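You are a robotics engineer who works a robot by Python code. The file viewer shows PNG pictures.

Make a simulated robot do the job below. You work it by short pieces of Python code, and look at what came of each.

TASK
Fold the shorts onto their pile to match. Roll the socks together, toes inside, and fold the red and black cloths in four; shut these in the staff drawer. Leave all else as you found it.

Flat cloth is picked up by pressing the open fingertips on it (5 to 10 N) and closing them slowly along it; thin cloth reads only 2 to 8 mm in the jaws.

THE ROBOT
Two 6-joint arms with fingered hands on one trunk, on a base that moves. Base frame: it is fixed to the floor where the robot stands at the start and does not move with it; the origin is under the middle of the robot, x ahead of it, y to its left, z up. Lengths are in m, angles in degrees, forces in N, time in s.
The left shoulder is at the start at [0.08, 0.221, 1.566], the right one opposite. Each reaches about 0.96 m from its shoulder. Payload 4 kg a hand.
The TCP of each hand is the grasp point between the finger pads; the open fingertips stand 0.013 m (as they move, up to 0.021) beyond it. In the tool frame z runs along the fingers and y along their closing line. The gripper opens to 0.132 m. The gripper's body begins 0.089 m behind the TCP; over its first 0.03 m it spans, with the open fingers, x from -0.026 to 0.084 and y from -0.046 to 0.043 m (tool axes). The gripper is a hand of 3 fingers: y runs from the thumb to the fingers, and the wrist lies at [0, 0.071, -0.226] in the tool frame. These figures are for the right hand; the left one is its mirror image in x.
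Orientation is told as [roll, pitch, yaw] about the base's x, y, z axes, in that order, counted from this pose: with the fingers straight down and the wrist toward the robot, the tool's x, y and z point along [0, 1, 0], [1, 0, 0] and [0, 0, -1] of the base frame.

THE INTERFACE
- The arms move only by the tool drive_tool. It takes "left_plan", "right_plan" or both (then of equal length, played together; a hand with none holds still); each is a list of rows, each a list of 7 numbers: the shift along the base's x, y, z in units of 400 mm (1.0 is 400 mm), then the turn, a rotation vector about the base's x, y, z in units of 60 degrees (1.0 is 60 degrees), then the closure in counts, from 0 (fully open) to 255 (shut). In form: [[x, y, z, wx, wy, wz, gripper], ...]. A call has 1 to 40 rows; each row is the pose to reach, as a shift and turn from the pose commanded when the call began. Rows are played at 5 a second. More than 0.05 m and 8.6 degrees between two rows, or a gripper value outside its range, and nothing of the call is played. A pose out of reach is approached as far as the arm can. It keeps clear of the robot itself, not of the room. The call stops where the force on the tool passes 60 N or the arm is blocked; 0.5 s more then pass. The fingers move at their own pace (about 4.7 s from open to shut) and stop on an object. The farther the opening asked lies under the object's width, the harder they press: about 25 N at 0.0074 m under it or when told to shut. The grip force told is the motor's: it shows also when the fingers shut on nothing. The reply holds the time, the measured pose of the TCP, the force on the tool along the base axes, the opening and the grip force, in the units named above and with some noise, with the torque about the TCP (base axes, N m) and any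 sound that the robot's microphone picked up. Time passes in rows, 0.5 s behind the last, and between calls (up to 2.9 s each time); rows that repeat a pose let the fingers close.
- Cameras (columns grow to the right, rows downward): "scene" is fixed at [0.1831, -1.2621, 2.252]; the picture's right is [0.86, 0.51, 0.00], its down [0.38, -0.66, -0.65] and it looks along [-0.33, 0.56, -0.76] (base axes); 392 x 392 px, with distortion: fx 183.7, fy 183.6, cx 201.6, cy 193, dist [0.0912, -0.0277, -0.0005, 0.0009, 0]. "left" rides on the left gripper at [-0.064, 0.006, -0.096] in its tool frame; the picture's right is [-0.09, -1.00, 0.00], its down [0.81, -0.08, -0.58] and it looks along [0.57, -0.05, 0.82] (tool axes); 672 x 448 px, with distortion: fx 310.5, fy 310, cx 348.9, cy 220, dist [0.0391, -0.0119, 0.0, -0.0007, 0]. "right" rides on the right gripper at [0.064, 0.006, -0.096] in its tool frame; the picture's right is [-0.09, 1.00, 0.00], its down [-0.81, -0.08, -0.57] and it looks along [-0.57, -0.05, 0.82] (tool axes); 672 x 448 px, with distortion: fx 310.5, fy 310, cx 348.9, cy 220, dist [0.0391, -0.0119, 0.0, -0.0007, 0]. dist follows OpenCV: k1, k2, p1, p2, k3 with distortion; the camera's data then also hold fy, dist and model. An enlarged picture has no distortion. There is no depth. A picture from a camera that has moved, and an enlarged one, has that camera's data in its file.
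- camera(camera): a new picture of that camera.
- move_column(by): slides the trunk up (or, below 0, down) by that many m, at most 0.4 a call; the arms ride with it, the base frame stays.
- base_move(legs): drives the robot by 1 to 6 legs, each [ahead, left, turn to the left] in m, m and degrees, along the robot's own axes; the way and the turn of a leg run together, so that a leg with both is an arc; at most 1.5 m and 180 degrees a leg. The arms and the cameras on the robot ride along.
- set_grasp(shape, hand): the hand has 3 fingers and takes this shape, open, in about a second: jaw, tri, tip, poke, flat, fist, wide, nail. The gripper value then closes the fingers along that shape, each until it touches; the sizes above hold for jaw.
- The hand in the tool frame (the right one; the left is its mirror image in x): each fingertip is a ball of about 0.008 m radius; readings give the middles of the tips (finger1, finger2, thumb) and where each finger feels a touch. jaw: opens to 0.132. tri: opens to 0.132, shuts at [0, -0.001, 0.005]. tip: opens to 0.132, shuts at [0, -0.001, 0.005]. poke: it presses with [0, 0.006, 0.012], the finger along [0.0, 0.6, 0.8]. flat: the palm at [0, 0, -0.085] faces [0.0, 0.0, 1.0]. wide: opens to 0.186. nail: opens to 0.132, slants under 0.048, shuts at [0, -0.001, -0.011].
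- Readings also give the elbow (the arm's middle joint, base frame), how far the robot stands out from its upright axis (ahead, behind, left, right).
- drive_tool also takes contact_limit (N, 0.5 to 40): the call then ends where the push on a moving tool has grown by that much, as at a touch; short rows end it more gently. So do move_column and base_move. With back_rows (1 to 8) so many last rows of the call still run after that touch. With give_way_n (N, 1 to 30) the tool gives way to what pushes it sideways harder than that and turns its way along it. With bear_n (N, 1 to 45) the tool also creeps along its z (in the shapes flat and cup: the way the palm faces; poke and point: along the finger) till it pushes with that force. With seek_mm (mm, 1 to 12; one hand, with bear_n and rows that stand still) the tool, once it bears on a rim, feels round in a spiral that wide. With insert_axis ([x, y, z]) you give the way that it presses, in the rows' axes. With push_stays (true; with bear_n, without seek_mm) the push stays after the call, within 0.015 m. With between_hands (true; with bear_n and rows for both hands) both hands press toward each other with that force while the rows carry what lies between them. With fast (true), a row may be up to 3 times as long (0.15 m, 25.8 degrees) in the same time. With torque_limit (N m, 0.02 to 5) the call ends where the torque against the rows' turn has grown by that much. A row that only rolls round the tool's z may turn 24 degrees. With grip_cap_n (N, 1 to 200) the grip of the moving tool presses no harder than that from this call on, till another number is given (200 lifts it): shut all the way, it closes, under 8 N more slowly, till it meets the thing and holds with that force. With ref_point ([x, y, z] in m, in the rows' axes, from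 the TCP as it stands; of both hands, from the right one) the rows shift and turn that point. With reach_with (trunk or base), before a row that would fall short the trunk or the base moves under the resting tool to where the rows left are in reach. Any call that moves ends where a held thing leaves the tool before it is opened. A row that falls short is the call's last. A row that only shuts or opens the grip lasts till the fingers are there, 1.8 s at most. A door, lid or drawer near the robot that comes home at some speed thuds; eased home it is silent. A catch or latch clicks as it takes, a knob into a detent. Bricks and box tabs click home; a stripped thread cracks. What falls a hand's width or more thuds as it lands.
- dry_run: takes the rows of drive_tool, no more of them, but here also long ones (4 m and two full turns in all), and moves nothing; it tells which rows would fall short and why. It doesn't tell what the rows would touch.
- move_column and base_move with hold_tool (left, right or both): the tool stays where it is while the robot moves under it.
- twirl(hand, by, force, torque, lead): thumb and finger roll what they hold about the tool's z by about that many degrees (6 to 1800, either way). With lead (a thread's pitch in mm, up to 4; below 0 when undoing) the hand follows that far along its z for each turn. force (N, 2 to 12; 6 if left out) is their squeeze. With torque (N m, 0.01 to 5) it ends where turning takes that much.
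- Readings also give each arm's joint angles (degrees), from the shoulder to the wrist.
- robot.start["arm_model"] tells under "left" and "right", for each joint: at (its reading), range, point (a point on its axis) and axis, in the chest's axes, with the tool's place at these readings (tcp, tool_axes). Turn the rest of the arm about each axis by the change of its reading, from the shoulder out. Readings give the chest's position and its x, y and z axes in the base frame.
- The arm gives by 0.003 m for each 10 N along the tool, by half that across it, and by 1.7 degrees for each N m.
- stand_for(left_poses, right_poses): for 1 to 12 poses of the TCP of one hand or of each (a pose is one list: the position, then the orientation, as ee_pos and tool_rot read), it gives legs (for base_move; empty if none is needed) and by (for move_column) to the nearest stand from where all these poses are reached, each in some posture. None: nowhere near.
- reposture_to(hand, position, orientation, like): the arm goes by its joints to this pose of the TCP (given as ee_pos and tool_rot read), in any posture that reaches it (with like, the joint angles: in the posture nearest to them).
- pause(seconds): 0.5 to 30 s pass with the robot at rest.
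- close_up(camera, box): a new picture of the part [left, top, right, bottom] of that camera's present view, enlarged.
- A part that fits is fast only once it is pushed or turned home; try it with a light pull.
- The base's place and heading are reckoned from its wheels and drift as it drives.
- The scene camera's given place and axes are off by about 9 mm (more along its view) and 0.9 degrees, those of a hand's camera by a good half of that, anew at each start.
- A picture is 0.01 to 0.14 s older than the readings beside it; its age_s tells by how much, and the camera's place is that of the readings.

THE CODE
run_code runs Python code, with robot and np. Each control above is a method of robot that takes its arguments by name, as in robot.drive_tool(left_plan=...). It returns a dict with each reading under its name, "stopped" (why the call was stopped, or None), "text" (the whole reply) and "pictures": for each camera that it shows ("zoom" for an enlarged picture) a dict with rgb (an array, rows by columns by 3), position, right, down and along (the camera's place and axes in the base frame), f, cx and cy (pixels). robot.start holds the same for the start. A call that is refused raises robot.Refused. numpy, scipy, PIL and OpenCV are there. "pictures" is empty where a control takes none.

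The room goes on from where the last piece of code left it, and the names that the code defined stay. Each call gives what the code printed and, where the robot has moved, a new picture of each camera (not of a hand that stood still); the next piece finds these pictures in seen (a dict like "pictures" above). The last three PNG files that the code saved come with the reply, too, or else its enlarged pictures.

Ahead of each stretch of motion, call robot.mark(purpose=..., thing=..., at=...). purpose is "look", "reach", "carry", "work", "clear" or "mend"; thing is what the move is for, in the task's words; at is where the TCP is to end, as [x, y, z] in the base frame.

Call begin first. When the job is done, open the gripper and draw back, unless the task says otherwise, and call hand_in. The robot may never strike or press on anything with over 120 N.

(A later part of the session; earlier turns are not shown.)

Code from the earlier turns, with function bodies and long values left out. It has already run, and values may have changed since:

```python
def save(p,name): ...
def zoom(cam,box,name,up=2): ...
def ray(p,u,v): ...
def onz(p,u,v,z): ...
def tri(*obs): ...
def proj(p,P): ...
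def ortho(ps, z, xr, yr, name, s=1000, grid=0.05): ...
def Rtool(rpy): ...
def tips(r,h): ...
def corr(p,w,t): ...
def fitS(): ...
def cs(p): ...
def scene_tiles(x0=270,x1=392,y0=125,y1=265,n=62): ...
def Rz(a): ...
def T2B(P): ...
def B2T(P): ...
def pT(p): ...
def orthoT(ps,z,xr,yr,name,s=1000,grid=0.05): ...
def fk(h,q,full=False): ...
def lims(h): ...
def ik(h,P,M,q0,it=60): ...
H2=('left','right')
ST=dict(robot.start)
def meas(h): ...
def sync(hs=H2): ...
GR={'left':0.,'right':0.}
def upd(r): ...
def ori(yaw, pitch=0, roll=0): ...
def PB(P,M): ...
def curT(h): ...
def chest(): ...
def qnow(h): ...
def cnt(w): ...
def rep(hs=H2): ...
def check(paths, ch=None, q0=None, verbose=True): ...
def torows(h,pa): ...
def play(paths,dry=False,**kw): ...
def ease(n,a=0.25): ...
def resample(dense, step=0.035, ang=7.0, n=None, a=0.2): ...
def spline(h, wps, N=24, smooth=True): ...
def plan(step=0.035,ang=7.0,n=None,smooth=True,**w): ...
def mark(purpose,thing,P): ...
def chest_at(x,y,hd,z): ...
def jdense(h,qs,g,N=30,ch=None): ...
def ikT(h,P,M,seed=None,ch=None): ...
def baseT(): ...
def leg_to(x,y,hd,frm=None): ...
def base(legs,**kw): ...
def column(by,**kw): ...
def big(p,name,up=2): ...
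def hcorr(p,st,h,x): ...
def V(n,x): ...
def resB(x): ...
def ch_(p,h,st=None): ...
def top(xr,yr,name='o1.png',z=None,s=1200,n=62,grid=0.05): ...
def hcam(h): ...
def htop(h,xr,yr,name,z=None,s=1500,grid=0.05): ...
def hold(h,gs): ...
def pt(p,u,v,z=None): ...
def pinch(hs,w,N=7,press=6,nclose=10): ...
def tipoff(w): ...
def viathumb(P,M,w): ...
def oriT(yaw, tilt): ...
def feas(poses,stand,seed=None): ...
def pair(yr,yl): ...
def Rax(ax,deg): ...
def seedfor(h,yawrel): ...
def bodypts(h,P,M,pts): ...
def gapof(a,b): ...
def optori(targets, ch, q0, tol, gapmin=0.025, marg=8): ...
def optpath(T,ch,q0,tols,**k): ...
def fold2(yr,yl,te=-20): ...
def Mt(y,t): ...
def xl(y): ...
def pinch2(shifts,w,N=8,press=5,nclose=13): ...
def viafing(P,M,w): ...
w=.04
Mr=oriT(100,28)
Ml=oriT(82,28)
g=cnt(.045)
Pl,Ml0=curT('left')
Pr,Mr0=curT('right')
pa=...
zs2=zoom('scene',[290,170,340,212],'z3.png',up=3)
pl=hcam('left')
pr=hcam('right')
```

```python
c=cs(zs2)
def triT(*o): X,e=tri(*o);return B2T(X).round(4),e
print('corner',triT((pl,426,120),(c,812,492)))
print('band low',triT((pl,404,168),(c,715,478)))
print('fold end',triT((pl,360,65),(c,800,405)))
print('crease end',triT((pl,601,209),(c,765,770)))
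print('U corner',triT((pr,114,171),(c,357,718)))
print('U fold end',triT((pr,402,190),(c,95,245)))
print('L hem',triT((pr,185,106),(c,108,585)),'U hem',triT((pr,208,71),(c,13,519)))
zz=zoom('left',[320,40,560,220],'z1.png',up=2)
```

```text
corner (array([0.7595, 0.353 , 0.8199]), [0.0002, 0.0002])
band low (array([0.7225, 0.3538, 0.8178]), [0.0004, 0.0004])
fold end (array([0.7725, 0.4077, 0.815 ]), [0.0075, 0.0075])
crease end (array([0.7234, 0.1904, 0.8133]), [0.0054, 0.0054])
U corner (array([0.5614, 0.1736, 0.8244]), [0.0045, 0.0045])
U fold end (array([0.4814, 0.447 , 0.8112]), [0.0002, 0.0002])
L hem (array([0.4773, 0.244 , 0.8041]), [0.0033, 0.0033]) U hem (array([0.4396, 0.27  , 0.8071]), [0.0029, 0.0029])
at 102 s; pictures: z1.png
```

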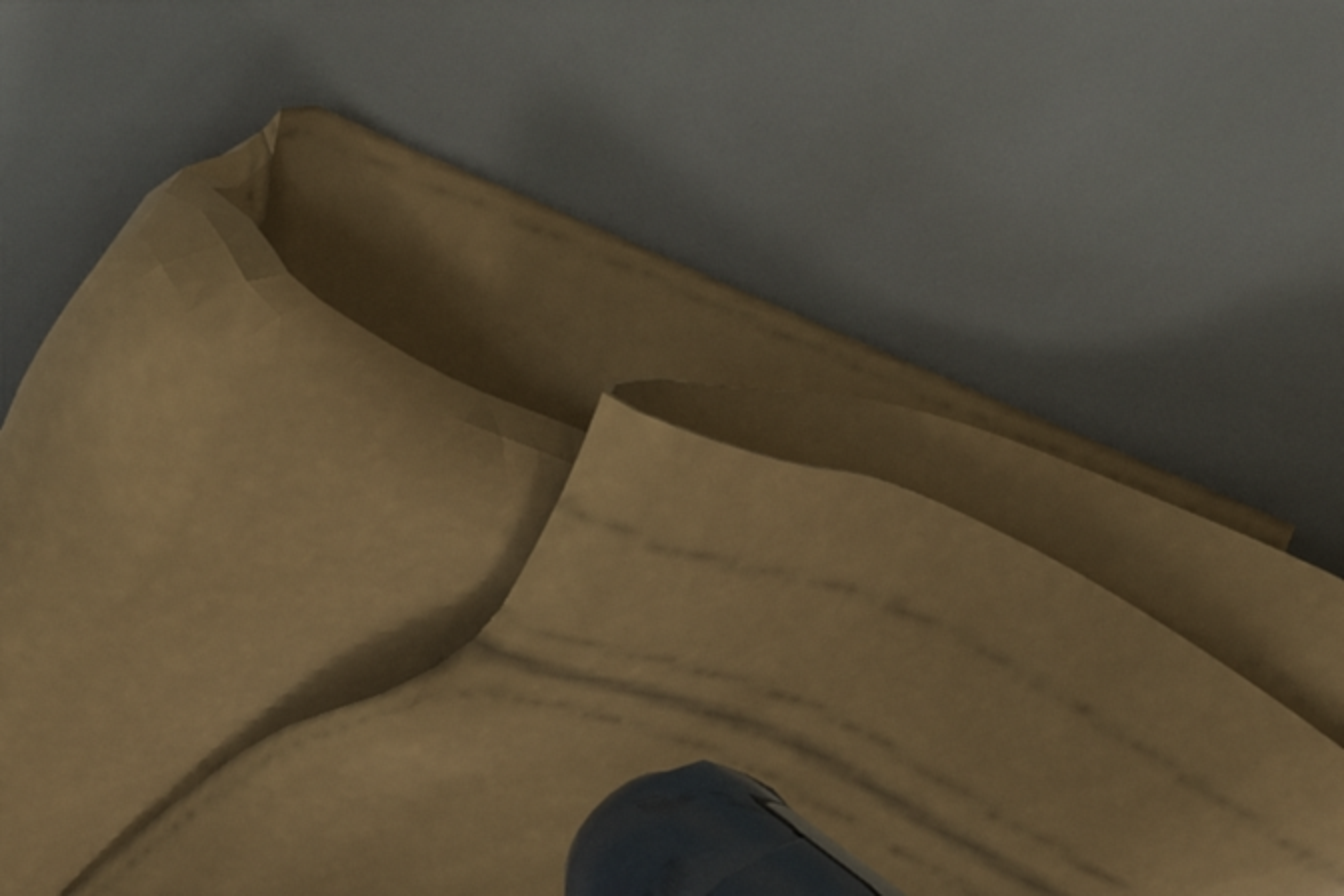

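```python
w=.045
def hd(a): return np.array([np.cos(np.radians(a)),np.sin(np.radians(a)),0])
for yaw,tl in ((20,45),(30,45),(30,35),(40,45)):
    M=oriT(yaw,tl);F0=np.array([.76,.340,.816])+hd(yaw)*.025;F1=np.array([.76,.340,.828])-hd(yaw)*.018
    print(yaw,tl)
    T={'left':[(viafing(F0,M,w),M),(F1,M),([.66,.27,.94],oriT(45,10)),([.575,.195,.85],oriT(50,-15))]}
    res=optpath(T,chest(),{'left':qnow('left')},[[3,3,3],[3,3,3],[15,15,15],[15,15,20]])
```

```text
20 45
0 ('l', [-2.0, -13.0, 13.0], 8, [7.0, 47.0, 23.0, 72.0, -93.0, 60.0]) None
1 ('l', [-2.0, -13.0, 12.0], 8, [5.0, 46.0, 23.0, 73.0, -91.0, 59.0]) None
2 ('l', [0.0, 0.0, -0.0], 31, [-12.0, 38.0, 67.0, 46.0, -84.0, 115.0]) None
3 ('l', [-10.0, -1.0, 0.0], 8, [-29.0, 55.0, 23.0, 23.0, -53.0, 122.0]) None
30 45
0 ('l', [-0.0, -8.0, 8.0], 8, [9.0, 45.0, 23.0, 77.0, -92.0, 63.0]) None
1 ('l', [-0.0, -8.0, 8.0], 8, [6.0, 44.0, 23.0, 78.0, -89.0, 62.0]) None
2 ('l', [0.0, 0.0, -0.0], 31, [-12.0, 38.0, 67.0, 46.0, -84.0, 115.0]) None
3 ('l', [-10.0, -1.0, 0.0], 8, [-29.0, 55.0, 23.0, 23.0, -53.0, 122.0]) None
30 35
0 ('l', [-1.0, -4.0, 4.0], 8, [6.0, 47.0, 23.0, 70.0, -91.0, 65.0]) None
1 ('l', [-1.0, -4.0, 4.0], 8, [4.0, 46.0, 23.0, 71.0, -89.0, 65.0]) None
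2 ('l', [0.0, 0.0, -0.0], 31, [-12.0, 38.0, 67.0, 46.0, -84.0, 115.0]) None
3 ('l', [-10.0, -1.0, 0.0], 8, [-29.0, 55.0, 23.0, 23.0, -53.0, 122.0]) None
40 45
0 ('l', [0.0, -2.0, 3.0], 8, [9.0, 44.0, 23.0, 82.0, -90.0, 65.0]) None
1 ('l', [0.0, -3.0, 4.0], 8, [7.0, 43.0, 23.0, 83.0, -86.0, 64.0]) None
2 ('l', [-0.0, 0.0, -0.0], 31, [-12.0, 38.0, 67.0, 46.0, -84.0, 115.0]) None
3 ('l', [-10.0, -1.0, 0.0], 8, [-29.0, 55.0, 23.0, 23.0, -53.0, 122.0]) None
at 102 s; pictures: none, as the robot has not moved
```

```python
M=oriT(30,45);F0=np.array([.76,.340,.816])+hd(30)*.025;F1=np.array([.76,.340,.828])-hd(30)*.018
TC={'left':[(viafing(F0,M,w),M),(F1,M),([.66,.27,.94],oriT(45,10)),([.575,.195,.85],oriT(50,-15))]}
TP={'left':[([.735,.385,.82],oriT(65,0)),([.735,.40,.89],oriT(65,10)),([.735,.40,.89],oriT(65,10)),([.735,.40,1.10],oriT(60,15))],
    'right':[([.55,.52,.90],oriT(85,45)),([.62,.41,.838],oriT(85,45)),([.53,.42,.83],oriT(80,45)),([.53,.425,1.10],oriT(75,20))]}
for st in [(0.27,0.74,-54,1.37),(0.30,0.76,-54,1.37),(0.33,0.78,-62,1.37),(0.268,0.83,-54,1.29)]:
    print(st);ch=chest_at(*st)
    res=optpath(TC,ch,{'left':qnow('left')},[[3,3,3],[3,3,3],[15,15,15],[15,15,20]])
    res=optpath(TP,ch,{h:qnow(h) for h in H2},[[3,3,6]]*3+[[10,10,10]])
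```

```text
(0.27, 0.74, -54, 1.37)
0 ('l', [0.0, -0.0, 1.0], 8, [16.0, 39.0, 31.0, 77.0, -107.0, 68.0]) None
1 ('l', [0.0, -0.0, 0.0], 10, [13.0, 41.0, 25.0, 77.0, -105.0, 63.0]) None
2 ('l', [0.0, 0.0, -0.0], 22, [-8.0, 25.0, 89.0, 47.0, -93.0, 119.0]) None
3 ('l', [-0.0, 0.0, -0.0], 38, [-28.0, 39.0, 54.0, 19.0, -77.0, 130.0]) None
0 ('l', [3.0, 6.0, -7.0], 24, [3.0, 16.0, 84.0, 39.0, -91.0, 115.0]) ('r', [-2.0, -5.0, 35.0], 26, [-81.0, -7.0, 104.0, -87.0, -88.0, -93.0]) 0.02
1 ('l', [-1.0, 2.0, -4.0], 23, [8.0, 10.0, 102.0, 49.0, -92.0, 118.0]) ('r', [0.0, -3.0, 26.0], 39, [-62.0, 4.0, 83.0, -85.0, -76.0, -86.0]) 0.022
2 ('l', [-4.0, -1.0, 6.0], 33, [7.0, 4.0, 107.0, 45.0, -82.0, 122.0]) ('r', [0.0, -2.0, 13.0], 16, [-66.0, 2.0, 85.0, -84.0, -99.0, -84.0]) 0.02
3 ('l', [-3.0, 0.0, 2.0], 8, [11.0, 23.0, 120.0, 58.0, -107.0, 142.0]) ('r', [-13.0, -4.0, 15.0], 8, [-63.0, 14.0, 125.0, -83.0, -107.0, -131.0]) 0.124
(0.3, 0.76, -54, 1.37)
0 ('l', [0.0, -0.0, 0.0], 9, [12.0, 37.0, 35.0, 79.0, -106.0, 70.0]) None
1 ('l', [0.0, -0.0, 0.0], 12, [10.0, 37.0, 33.0, 80.0, -103.0, 68.0]) None
2 ('l', [0.0, 0.0, -0.0], 25, [-12.0, 26.0, 87.0, 46.0, -90.0, 121.0]) None
3 ('l', [-0.0, 0.0, -0.0], 32, [-31.0, 43.0, 47.0, 19.0, -73.0, 132.0]) None
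0 ('l', [3.0, 4.0, -6.0], 28, [-2.0, 14.0, 86.0, 38.0, -87.0, 119.0]) ('r', [-1.0, -4.0, 31.0], 24, [-80.0, -10.0, 107.0, -87.0, -91.0, -94.0]) 0.021
1 ('l', [1.0, 2.0, -5.0], 25, [3.0, 10.0, 102.0, 47.0, -90.0, 121.0]) ('r', [-3.0, -3.0, 19.0], 33, [-61.0, 3.0, 82.0, -88.0, -82.0, -84.0]) 0.022
2 ('l', [-1.0, 1.0, -1.0], 29, [3.0, 8.0, 104.0, 45.0, -86.0, 123.0]) ('r', [-1.0, -1.0, 5.0], 11, [-63.0, 1.0, 85.0, -84.0, -104.0, -85.0]) 0.023
3 ('l', [-1.0, 0.0, 0.0], 8, [5.0, 24.0, 120.0, 55.0, -107.0, 144.0]) ('r', [-13.0, -4.0, 13.0], 8, [-60.0, 11.0, 130.0, -83.0, -107.0, -133.0]) 0.128
(0.33, 0.78, -62, 1.37)
0 ('l', [0.0, -0.0, 0.0], 10, [18.0, 27.0, 52.0, 82.0, -105.0, 77.0]) None
1 ('l', [0.0, -0.0, 0.0], 13, [16.0, 27.0, 50.0, 82.0, -102.0, 75.0]) None
2 ('l', [-0.0, 0.0, -0.0], 25, [-7.0, 22.0, 93.0, 45.0, -90.0, 125.0]) None
3 ('l', [-0.0, 0.0, -0.0], 36, [-26.0, 40.0, 53.0, 17.0, -74.0, 136.0]) None
0 ('l', [1.0, 3.0, -4.0], 32, [2.0, 8.0, 95.0, 35.0, -83.0, 124.0]) ('r', [0.0, -4.0, 28.0], 25, [-82.0, -11.0, 109.0, -85.0, -87.0, -95.0]) 0.022
1 ('l', [0.0, 2.0, -4.0], 27, [8.0, 4.0, 108.0, 45.0, -88.0, 125.0]) ('r', [-2.0, -2.0, 18.0], 37, [-63.0, 3.0, 84.0, -88.0, -78.0, -85.0]) 0.022
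2 ('l', [0.0, 0.0, -1.0], 30, [7.0, 3.0, 110.0, 42.0, -85.0, 127.0]) ('r', [-0.0, -0.0, 3.0], 15, [-65.0, 1.0, 86.0, -85.0, -100.0, -85.0]) 0.024
3 ('l', [-1.0, 0.0, 1.0], 8, [10.0, 20.0, 127.0, 53.0, -107.0, 148.0]) ('r', [-10.0, -2.0, 9.0], 8, [-60.0, 13.0, 129.0, -79.0, -107.0, -135.0]) 0.134
(0.268, 0.83, -54, 1.29)
0 ('l', [-0.0, -1.0, 1.0], 8, [9.0, 51.0, 23.0, 80.0, -102.0, 72.0]) None
1 ('l', [-0.0, -1.0, 1.0], 8, [7.0, 50.0, 23.0, 81.0, -99.0, 71.0]) None
2 ('l', [0.0, 0.0, -0.0], 23, [-12.0, 42.0, 74.0, 46.0, -92.0, 122.0]) None
3 ('l', [-3.0, -0.0, 0.0], 8, [-29.0, 62.0, 23.0, 20.0, -66.0, 127.0]) None
0 ('l', [-0.0, 3.0, -3.0], 27, [-3.0, 26.0, 83.0, 37.0, -88.0, 126.0]) ('r', [2.0, -3.0, 28.0], 29, [-66.0, -5.0, 118.0, -79.0, -82.0, -111.0]) 0.021
1 ('l', [-0.0, 3.0, -4.0], 22, [1.0, 24.0, 95.0, 47.0, -93.0, 128.0]) ('r', [-0.0, -3.0, 21.0], 44, [-50.0, 6.0, 94.0, -81.0, -71.0, -100.0]) 0.022
2 ('l', [-3.0, 0.0, 2.0], 28, [1.0, 21.0, 100.0, 43.0, -87.0, 131.0]) ('r', [2.0, -1.0, 7.0], 23, [-52.0, 4.0, 98.0, -83.0, -92.0, -100.0]) 0.023
3 ('l', [-1.0, 0.0, 1.0], 8, [3.0, 40.0, 106.0, 54.0, -107.0, 148.0]) ('r', [-12.0, -1.0, 7.0], 8, [-49.0, 28.0, 122.0, -82.0, -107.0, -146.0]) 0.123
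at 102 s; pictures: none, as the robot has not moved
```

```python
mark('reach','shorts',viafing(F0,M,w))
base([leg_to(0.32,0.775,-59)])
g=cnt(w);M=oriT(30,45)
pa=plan(left=[(viafing(F0+[.005,.003,.045],M,w),oriT(38,40),g),(viafing(F0+[0,0,.001],M,w),M,g)],step=0.025,ang=7.5)
check(pa);r=play(pa);rep(['left'])
pl=hcam('left');orthoT(pl,.82,(0.60,0.85),(0.2,0.5),'o1.png',2600,0.02)
zs2=zoom('scene',[308,178,338,202],'z3.png',up=2)
print(B2T(tips(ST,'left')).round(4))
```

```text
base T [  0.322    0.7771 -58.5   ] None
left n 14 maxerr 0.0001 bad [] margin [91. 80. 46. 83. 10. 12.] maxdq 10 wall 1.007 low 0.818 qend [  16.   30.   48.   81. -105.   75.]
t 107.6 stopped: None base [0.1011, 0.8351, -42.9] chest z 1.3706
  left T [0.7664 0.3442 0.8428] rot [0.2, 45.2, 45.8] F [-0.2, 0.8, 1.9] open 0.0448 gf 0.1 q [  15.7   28.9   49.2   81.5 -105.4   76.3]
[[0.7882 0.343  0.8174]
 [0.7758 0.3635 0.8181]
 [0.7453 0.3318 0.8616]]
at 108 s; pictures: scene, right, left, o1.png, z3.png
```

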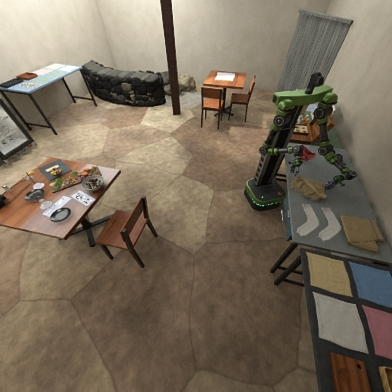

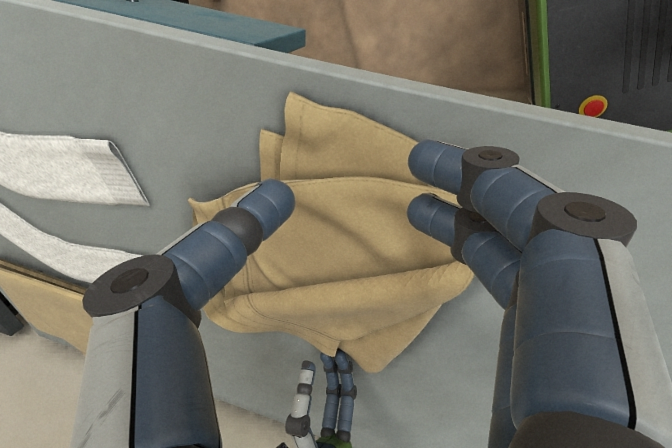

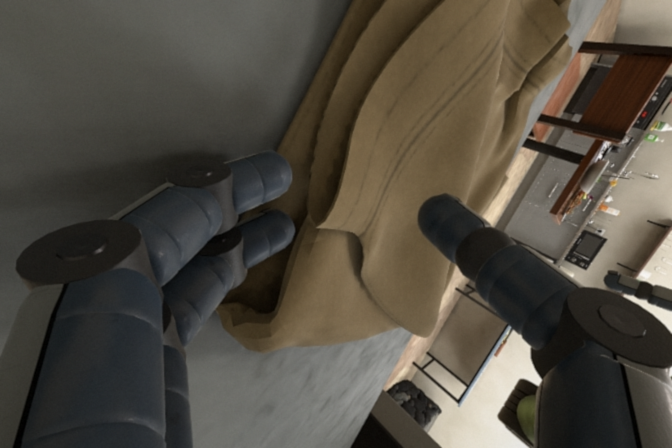

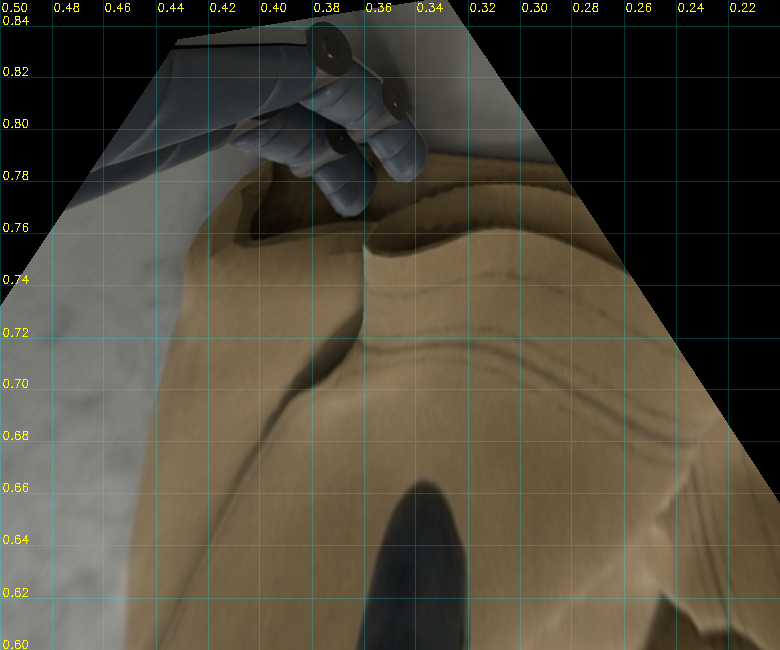

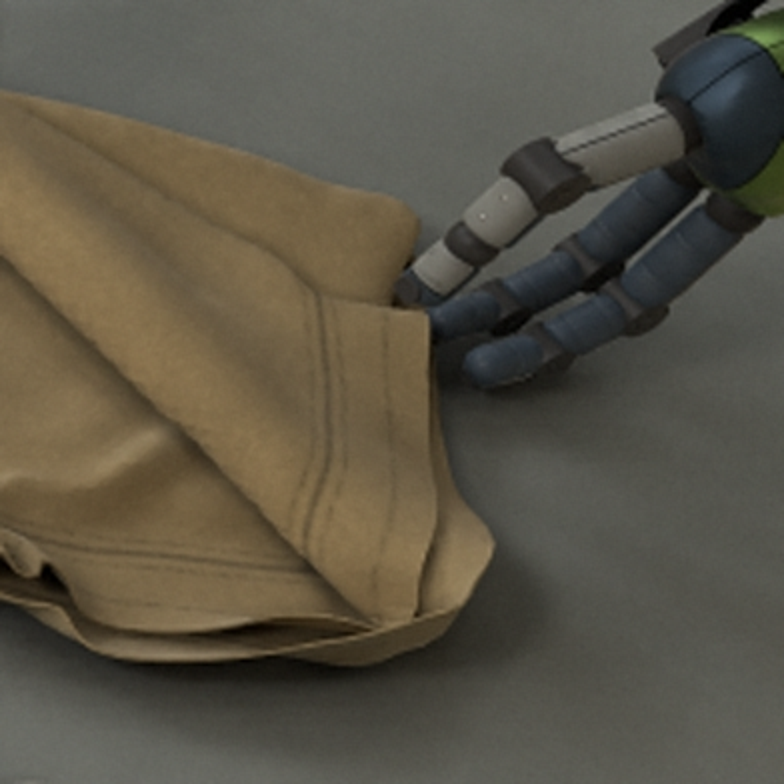

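```python
P,M=curT('left')
P1=P-hd(27)*.022+[0,0,.001];P2=P-hd(27)*.042+[0,0,.005]
mark('work','shorts',P2)
pa=plan(left=[(P1,M,g),(P2,M,g)],step=0.008)
pa['left']+=[(*PB(P2,M),x) for x in list(np.linspace(g,255,9)[1:])+[255]]
r=play(pa);rep(['left'])
zs2=zoom('scene',[305,175,338,202],'z3.png',up=2)
```

```text
t 112.2 stopped: None base [0.1011, 0.8351, -42.9] chest z 1.3706
  left T [0.7289 0.3244 0.8474] rot [0.2, 45.1, 45.8] F [0.0, 1.3, 0.9] open 0.0085 gf 24.8 q [  11.4   25.7   55.2   83.1 -101.5   79.7]
at 112 s; pictures: scene, left, z3.png
```

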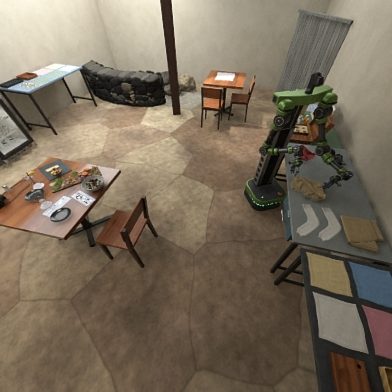

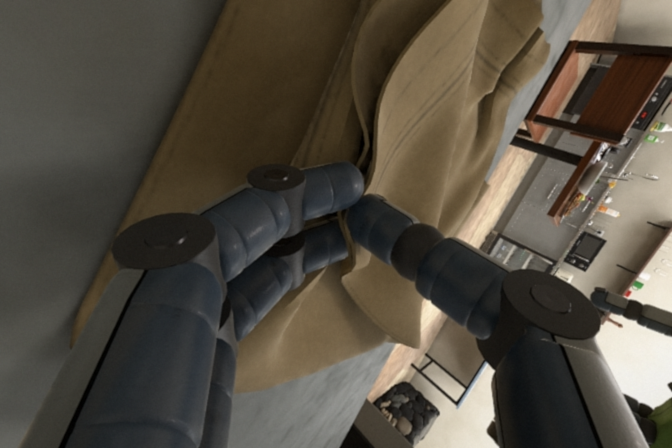

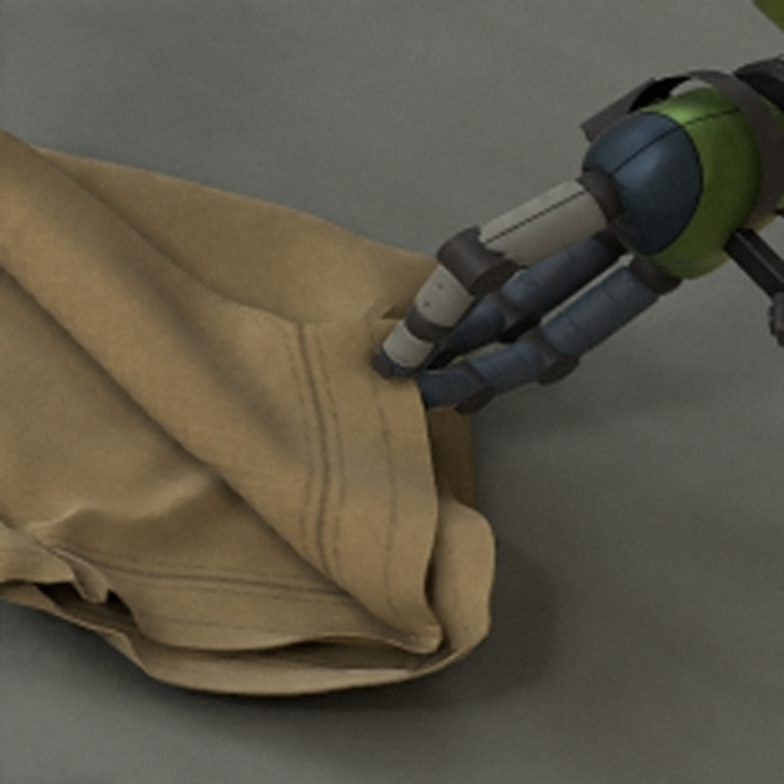

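```python
T={'left':[([.712,.31,.895],oriT(35,32)),([.665,.265,.922],oriT(42,8)),([.61,.215,.893],oriT(48,-18)),([.574,.180,.845],oriT(52,-35))]}
res=optpath(T,chest(),{'left':qnow('left')},[[10,10,10]]*4)
pa=plan(left=[(T['left'][i][0],res[i]['left'][0],255) for i in range(4)],step=0.02)
pb={'left':pa['left'],'right':hold('right',[GR['right']]*len(pa['left']))}
check(pb)
```

```text
0 ('l', [-0.0, 0.0, -0.0], 20, [6.0, 21.0, 78.0, 73.0, -95.0, 98.0]) None
1 ('l', [-0.0, 0.0, -0.0], 25, [-10.0, 25.0, 87.0, 44.0, -90.0, 120.0]) None
2 ('l', [-0.0, 0.0, -0.0], 30, [-26.0, 39.0, 61.0, 16.0, -85.0, 133.0]) None
3 ('l', [-10.0, 1.0, -2.0], 8, [-33.0, 55.0, 23.0, 4.0, -64.0, 140.0]) None
left n 17 maxerr 0.0001 bad [] margin [74. 69. 21. 82. 14. 32.] maxdq 9 wall 0.965 low 0.832 qend [-33.  55.  23.   4. -64. 140.]
right n 17 maxerr 0.0000 bad [] margin [ 75.  51.  11. 126.  35.  33.] maxdq 0 wall 0.467 low 0.934 qend [ -32.  -15.  136.  -38.  -80. -139.]
 arm gap 0.026
at 112 s; pictures: none, as the robot has not moved
```

```python
mark('work','shorts',T['left'][-1][0])
r=play(pa);rep(['left'])
zs2=zoom('scene',[290,170,340,212],'z3.png',up=2)
```

```text
t 117.2 stopped: None base [0.1011, 0.8351, -42.9] chest z 1.3706
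  left T [0.5743 0.1802 0.8446] rot [-6.2, -26.1, 68.9] F [1.3, 1.5, -0.1] open 0.008 gf 25.1 q [-32.8  52.2  28.5   4.4 -66.4 140.3]
at 117 s; pictures: scene, left, z3.png
```

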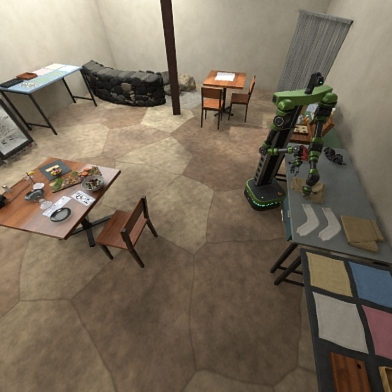

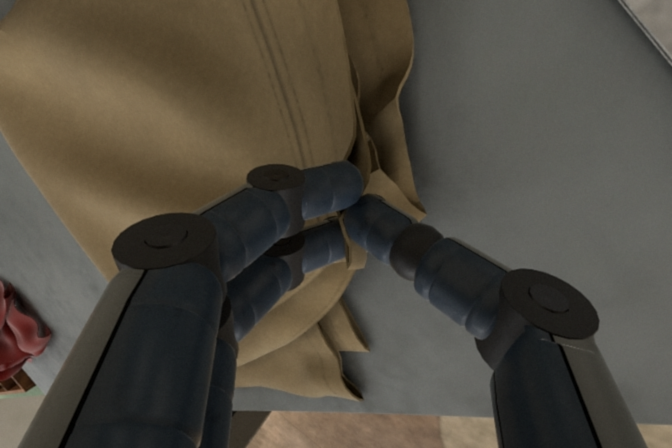

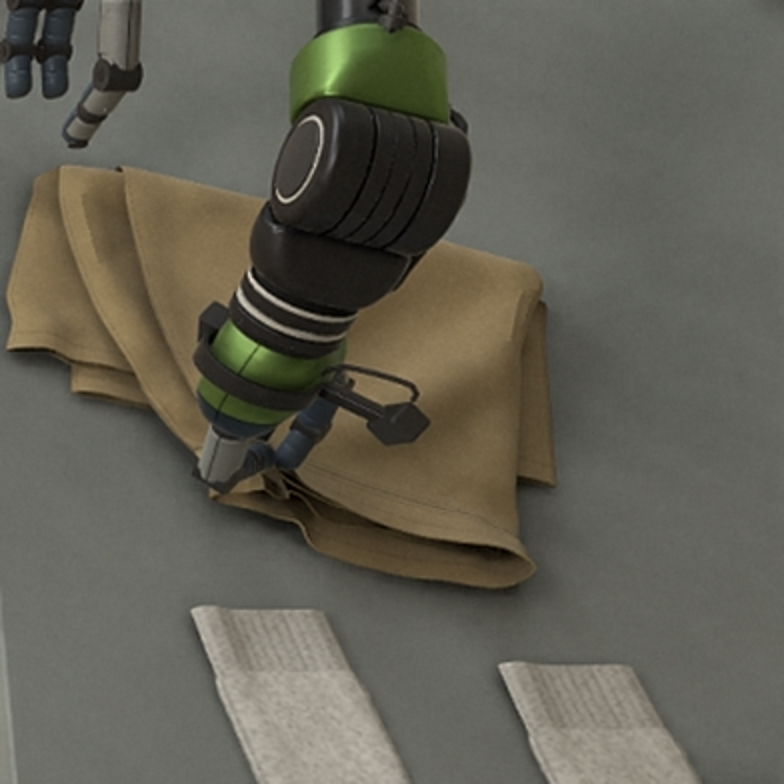

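```python
P,M=curT('left');g=cnt(.045)
mark('clear','shorts',[.74,.42,.93])
pa=plan(left=[(P+[-.002,-.003,.004],M,cnt(.025))],n=5)
play(pa)
pa=plan(left=[(P+[0,-.005,.045],oriT(55,-18),cnt(.035)),([.67,.29,.935],oriT(62,0),g),([.745,.42,.925],oriT(68,15),g)],step=0.03)
check(pa);r=play(pa);rep(['left'])
zs2=zoom('scene',[290,170,340,212],'z3.png',up=3)
pl=hcam('left');pr=hcam('right')
orthoT(pl,.815,(0.40,0.85),(0.10,0.6),'o1.png',1600);orthoT(cs(zs2),.815,(0.40,0.85),(0.10,0.6),'o2.png',1600)
```

```text
left n 15 maxerr 0.0000 bad [] margin [ 75.  68.  29. 117.  27.  29.] maxdq 13 wall 0.852 low 0.862 qend [  9.   2. 116.  47. -86. 128.]
t 122.8 stopped: None base [0.1011, 0.8351, -42.9] chest z 1.3706
  left T [0.7457 0.4206 0.925 ] rot [0.0, 15.1, 83.6] F [-0.1, -0.5, 0.1] open 0.0436 gf 0.0 q [  9.4   1.9 116.3  46.9 -86.4 128.3]
at 123 s; pictures: scene, left, z3.png, o1.png, o2.png
```

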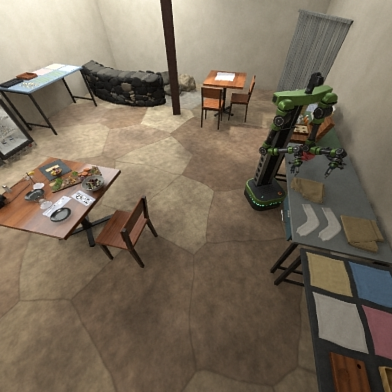

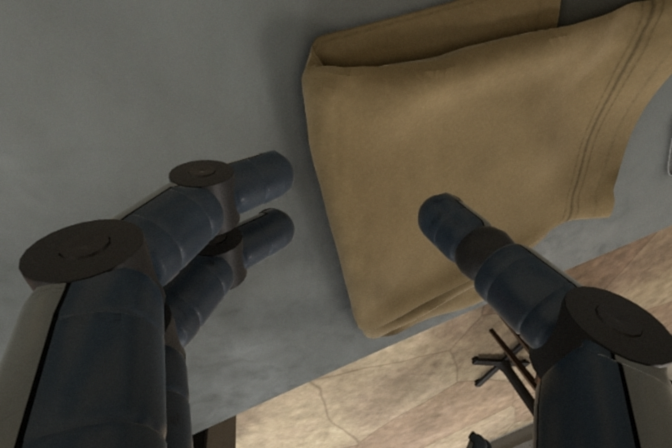

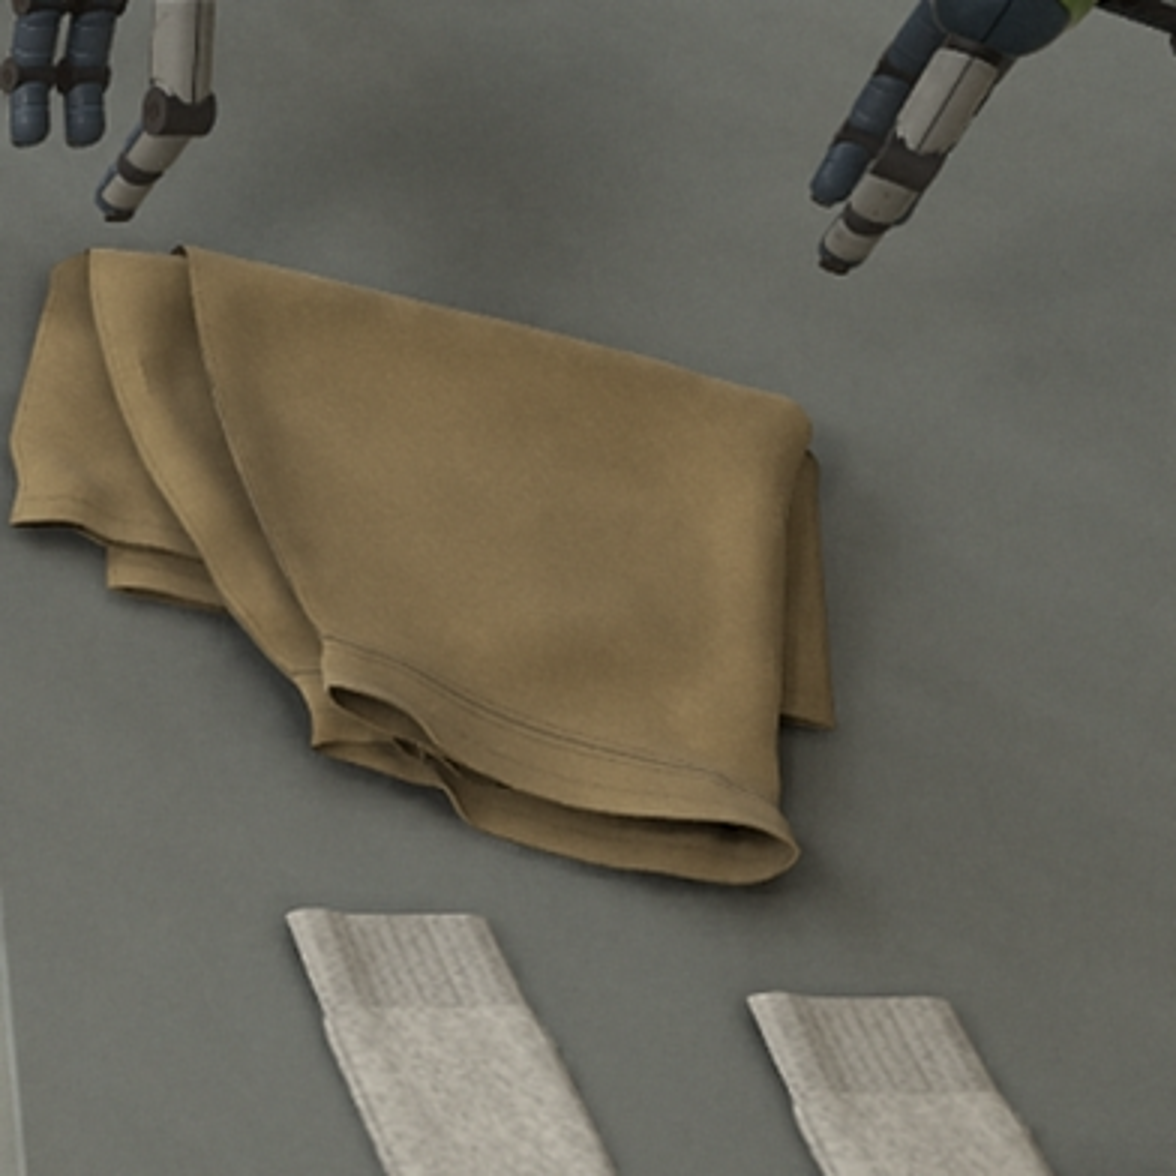

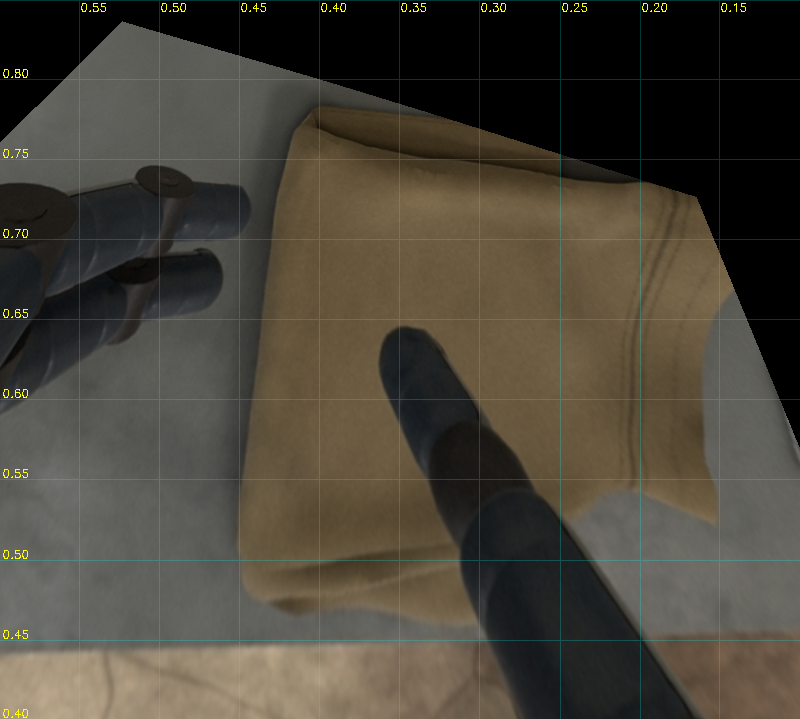

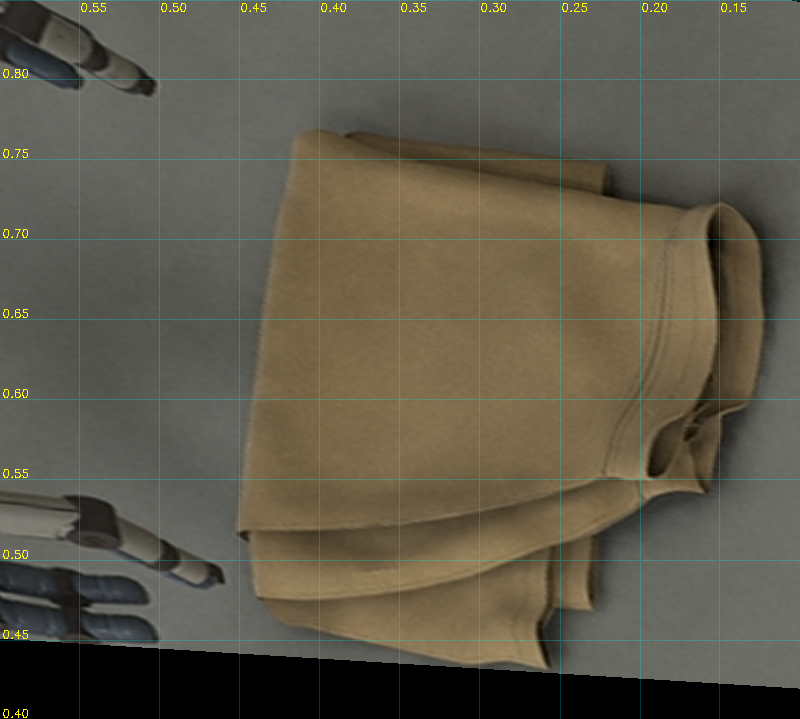

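```python
def oriP(yaw,p): return ori(yaw,p)
for st in [(0.33,0.0,0,1.37),(0.36,0.0,0,1.42),(0.33,0.01,-10,1.42)]:
    print(st)
    way=[(1.07,1.13,25),(.97,1.0,35),(.85,.85,48),(.79,.86,48)]
    T={'right':[([x,-.215,z],oriT(172,p)) for x,z,p in way],'left':[([x,-.025,z],oriT(162,p)) for x,z,p in way]}
    res=optpath(T,chest_at(*st),{'right':np.array([-10,25,80,-30,-50,-130.]),'left':np.array([-20,25,80,30,-50,130.])},[[6,8,6]]*4)
print('pick')
T={'left':[(viafing([.735,.44,.811],oriT(68,45),.05),oriT(68,45)),([.73,.385,.838],oriT(68,45)),([.73,.39,.88],oriT(68,45)),([.73,.39,.88],oriT(68,45))],
   'right':[([.47,.47,.92],oriT(100,35)),([.50,.50,.88],oriT(95,45)),([.615,.405,.838],oriT(90,45)),([.545,.415,.838],oriT(78,45))]}
res=optpath(T,chest(),{h:qnow(h) for h in H2},[[3,4,6]]*4,gapmin=0.015)
```

```text
(0.33, 0.0, 0, 1.37)
0 ('r', [3.0, -3.0, -6.0], 8, [-4.0, 33.0, 103.0, -16.0, -70.0, -164.0]) ('l', [4.0, -8.0, -13.0], 8, [-19.0, 36.0, 96.0, 10.0, -62.0, 164.0]) 0.114
1 ('r', [0.0, -0.0, -1.0], 8, [-5.0, 4.0, 117.0, -18.0, -48.0, -164.0]) ('l', [-0.0, -7.0, -12.0], 8, [-21.0, 8.0, 108.0, 15.0, -36.0, 164.0]) 0.129
2 ('r', [0.0, 1.0, -0.0], 38, [-9.0, -22.0, 109.0, -92.0, -17.0, -87.0]) ('l', [-0.0, -0.0, -0.0], 47, [-37.0, -12.0, 100.0, 89.0, 19.0, 91.0]) 0.107
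3 ('r', [-0.0, 0.0, -0.0], 31, [-12.0, -31.0, 116.0, -99.0, -20.0, -79.0]) ('l', [-0.0, -0.0, -0.0], 39, [-45.0, -19.0, 108.0, 92.0, 27.0, 89.0]) 0.107
(0.36, 0.0, 0, 1.42)
0 ('r', [2.0, -3.0, -5.0], 8, [-5.0, 25.0, 107.0, -17.0, -67.0, -164.0]) ('l', [3.0, -8.0, -14.0], 8, [-19.0, 28.0, 100.0, 11.0, -58.0, 164.0]) 0.118
1 ('r', [0.0, 0.0, -0.0], 11, [-5.0, -3.0, 116.0, -20.0, -41.0, -161.0]) ('l', [-2.0, -6.0, -12.0], 8, [-22.0, 2.0, 107.0, 16.0, -29.0, 164.0]) 0.131
2 ('r', [3.0, 3.0, 9.0], 8, [0.0, -25.0, 104.0, -13.0, 6.0, -164.0]) ('l', [-0.0, -0.0, -0.0], 52, [-41.0, -14.0, 94.0, 70.0, 24.0, 112.0]) 0.136
3 ('r', [4.0, 2.0, 9.0], 8, [1.0, -34.0, 110.0, -13.0, 10.0, -164.0]) ('l', [-0.0, -0.0, -0.0], 45, [-50.0, -21.0, 101.0, 78.0, 33.0, 106.0]) 0.136
(0.33, 0.01, -10, 1.42)
0 ('r', [1.0, -2.0, -4.0], 8, [-14.0, 34.0, 91.0, -16.0, -61.0, -164.0]) ('l', [3.0, -8.0, -14.0], 8, [-9.0, 27.0, 102.0, 11.0, -58.0, 164.0]) 0.118
1 ('r', [0.0, 0.0, -0.0], 11, [-14.0, 7.0, 104.0, -19.0, -39.0, -161.0]) ('l', [-2.0, -6.0, -12.0], 8, [-12.0, 1.0, 109.0, 16.0, -30.0, 164.0]) 0.131
2 ('r', [-0.0, 1.0, -0.0], 50, [-18.0, -14.0, 94.0, -114.0, -18.0, -65.0]) ('l', [-0.0, -0.0, -0.0], 50, [-31.0, -16.0, 95.0, 70.0, 24.0, 113.0]) 0.106
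3 ('r', [-0.0, 0.0, -0.0], 42, [-20.0, -24.0, 102.0, -116.0, -20.0, -62.0]) ('l', [-0.0, -0.0, -0.0], 44, [-41.0, -22.0, 101.0, 77.0, 34.0, 106.0]) 0.107
pick
0 ('l', [0.0, -0.0, -0.0], 42, [20.0, -8.0, 96.0, 85.0, -73.0, 90.0]) ('r', [0.0, 0.0, 0.0], 18, [-72.0, -16.0, 123.0, -76.0, -97.0, -106.0]) 0.09
1 ('l', [-0.0, -0.0, 0.0], 46, [16.0, -4.0, 92.0, 85.0, -69.0, 90.0]) ('r', [0.0, -1.0, 3.0], 12, [-80.0, -10.0, 105.0, -86.0, -103.0, -94.0]) 0.014
2 ('l', [-0.0, 0.0, -0.0], 45, [16.0, -5.0, 100.0, 83.0, -70.0, 98.0]) ('r', [0.0, -0.0, 0.0], 22, [-62.0, 10.0, 76.0, -85.0, -93.0, -86.0]) 0.016
3 ('l', [-0.0, 0.0, -0.0], 45, [16.0, -5.0, 100.0, 83.0, -70.0, 98.0]) ('r', [-0.0, 0.0, 0.0], 10, [-63.0, 6.0, 81.0, -84.0, -105.0, -86.0]) 0.022
at 123 s; pictures: none, as the robot has not moved
```

```python
w=.06;g=cnt(w);M=oriT(55,45)
F0=np.array([.728,.426,0])+hd(55)*.03
mark('reach','shorts',viafing(F0+[0,0,.81],M,w))
pa=plan(left=[(viafing(F0+[0.003,0.005,.85],M,w),oriT(57,40),g),(viafing(F0+[0,0,.816],M,w),M,g)],step=0.025)
check(pa);r=play(pa)
pa=plan(left=[(viafing(F0+[0,0,.804],M,w),M,g)],step=0.003)
r=play(pa,contact_limit=3);rep(['left']);print(B2T(tips(ST,'left')).round(4))
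```

```text
left n 7 maxerr 0.0000 bad [] margin [84. 63. 32. 79. 26. 47.] maxdq 8 wall 0.912 low 0.822 qend [ 23.  -1.  91.  85. -89.  90.]
STOP stopped in row 5 (left hand): the force on the tool changed by as much as was asked; the commanded pose now lies on the row's line, as far along as the tool got
t 126.3 stopped: stopped in row 5 (left hand): the force on the tool changed by as much as was asked; the commanded pose now lies on the row's line, as far along as the tool got base [0.1011, 0.8351, -42.9] chest z 1.3706
  left T [0.7321 0.4312 0.8388] rot [-0.1, 45.2, 70.5] F [-0.4, -0.6, 1.4] open 0.0598 gf 0.0 q [ 23.1  -1.5  90.   85.2 -89.1  88.5]
[[0.7551 0.443  0.8087]
 [0.7351 0.4573 0.8096]
 [0.7141 0.4061 0.8634]]
at 126 s; pictures: scene, left
```

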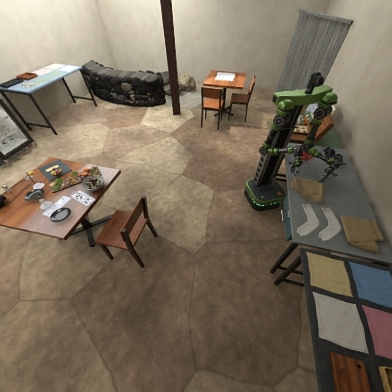

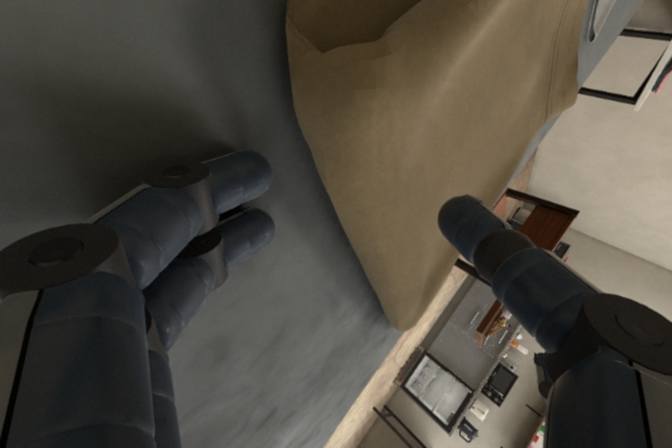

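```python
ZT=0.801
P,_=curT('left')
P1=P-hd(58)*.058+[0,0,.0005]
mark('reach','shorts',P1)
pa=plan(left=[(P1,M,g)],step=0.009)
r=play(pa);rep(['left']);print(B2T(tips(ST,'left')).round(4))
zs2=zoom('scene',[303,170,338,200],'z3.png',up=2)
```

```text
t 128.6 stopped: None base [0.1011, 0.8351, -42.9] chest z 1.3706
  left T [0.702  0.3831 0.8395] rot [0.1, 44.7, 70.6] F [-0.3, 0.7, 2.5] open 0.0606 gf 0.1 q [ 14.3  -0.2  89.   84.9 -80.4  89.7]
[[0.7257 0.3951 0.8091]
 [0.7055 0.4091 0.8087]
 [0.6839 0.3578 0.8638]]
at 129 s; pictures: scene, left, z3.png
```

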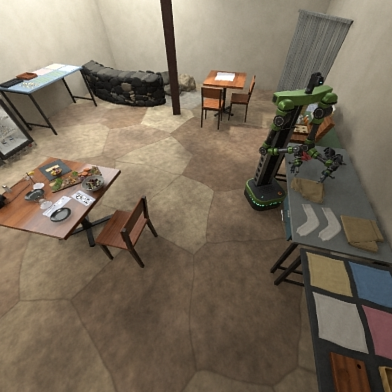

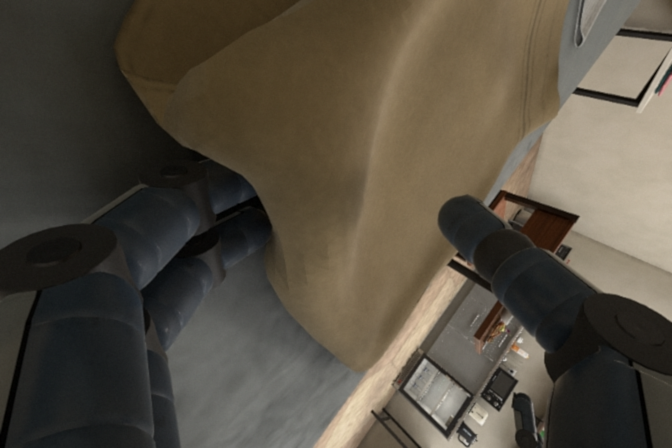

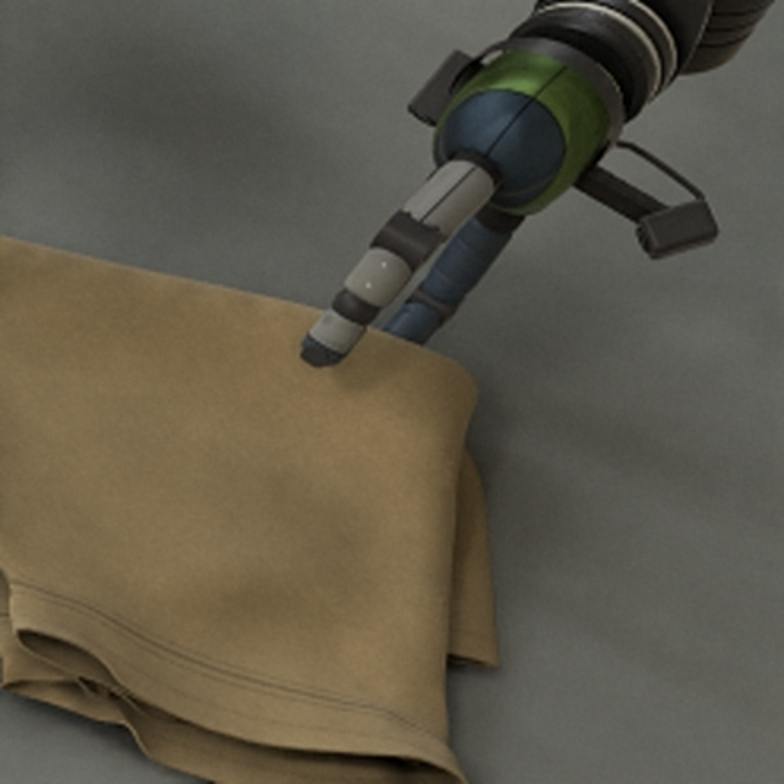

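```python
Pl,Ml=curT('left');Ml=oriT(55,45)
Mr=oriT(88,45);Fr=np.array([.565,.485,.83])
mark('work','shorts',Pl+[0,0,.03])
T={'left':[(Pl+[0.005,.008,.03],Ml)],'right':[(viafing(Fr,Mr,w),Mr)]}
res=optpath(T,chest(),{h:qnow(h) for h in H2},[[2,3,8]],gapmin=0.015)
pa=plan(left=[(Pl+[-.002,-.003,0],Ml,255),(Pl+[-.002,-.003,0],Ml,255),(Pl+[0.005,.008,.03],Ml,255)],
        right=[([.45,.40,.925],oriT(104,25),g),([.50,.45,.90],oriT(98,38),g),(T['right'][0][0],res[0]['right'][0],g)],step=0.02)
check(pa);print([round(p[2]) for p in pa['left']])
```

```text
0 ('l', [-0.0, -0.0, 2.0], 35, [15.0, -2.0, 95.0, 84.0, -80.0, 94.0]) ('r', [0.0, -0.0, 8.0], 19, [-71.0, -1.0, 93.0, -85.0, -96.0, -91.0]) 0.014
left n 13 maxerr 0.0001 bad [] margin [91. 66. 53. 79. 33. 78.] maxdq 2 wall 0.886 low 0.814 qend [ 16.  -0.  94.  84. -82.  94.]
right n 13 maxerr 0.0000 bad [] margin [36. 47. 12. 79. 19. 36.] maxdq 7 wall 0.601 low 0.836 qend [-71.  -1.  93. -85. -96. -91.]
 arm gap 0.010
[159, 193, 231, 255, 255, 255, 255, 255, 255, 255, 255, 255, 255]
at 129 s; pictures: none, as the robot has not moved
```

```python
n=len(pa['right'])
pa['left']=[(*PB(Pl+[-.002,-.003,0],Ml),x) for x in np.r_[np.linspace(g,255,n-1)[1:],255,255]]
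Mr=res[0]['right'][0]
r=play(pa)
pa=plan(left=[(Pl+[0.005,.008,.03],Ml,255)],right=[(viafing([.567,.478,.8105],Mr,w),Mr,g)],step=0.008)
r=play(pa);rep();print(B2T(tips(ST,'right')).round(4))
zs2=zoom('scene',[290,165,338,205],'z3.png',up=2)
```

```text
t 133.8 stopped: None base [0.1011, 0.8351, -42.9] chest z 1.3706
  left T [0.7065 0.3908 0.8695] rot [0.0, 44.9, 70.6] F [-0.2, -1.6, -0.2] open 0.0 gf 25.5 q [ 15.6  -1.   94.9  84.3 -82.2  94.5]
  right T [0.57   0.4539 0.8407] rot [-0.7, 44.7, 110.9] F [0.6, -0.9, 0.8] open 0.0592 gf 0.1 q [-69.6   0.   89.1 -84.6 -94.8 -88. ]
[[0.5554 0.4761 0.811 ]
 [0.5792 0.4786 0.8112]
 [0.5729 0.4231 0.8653]]
at 134 s; pictures: scene, right, left, z3.png
```

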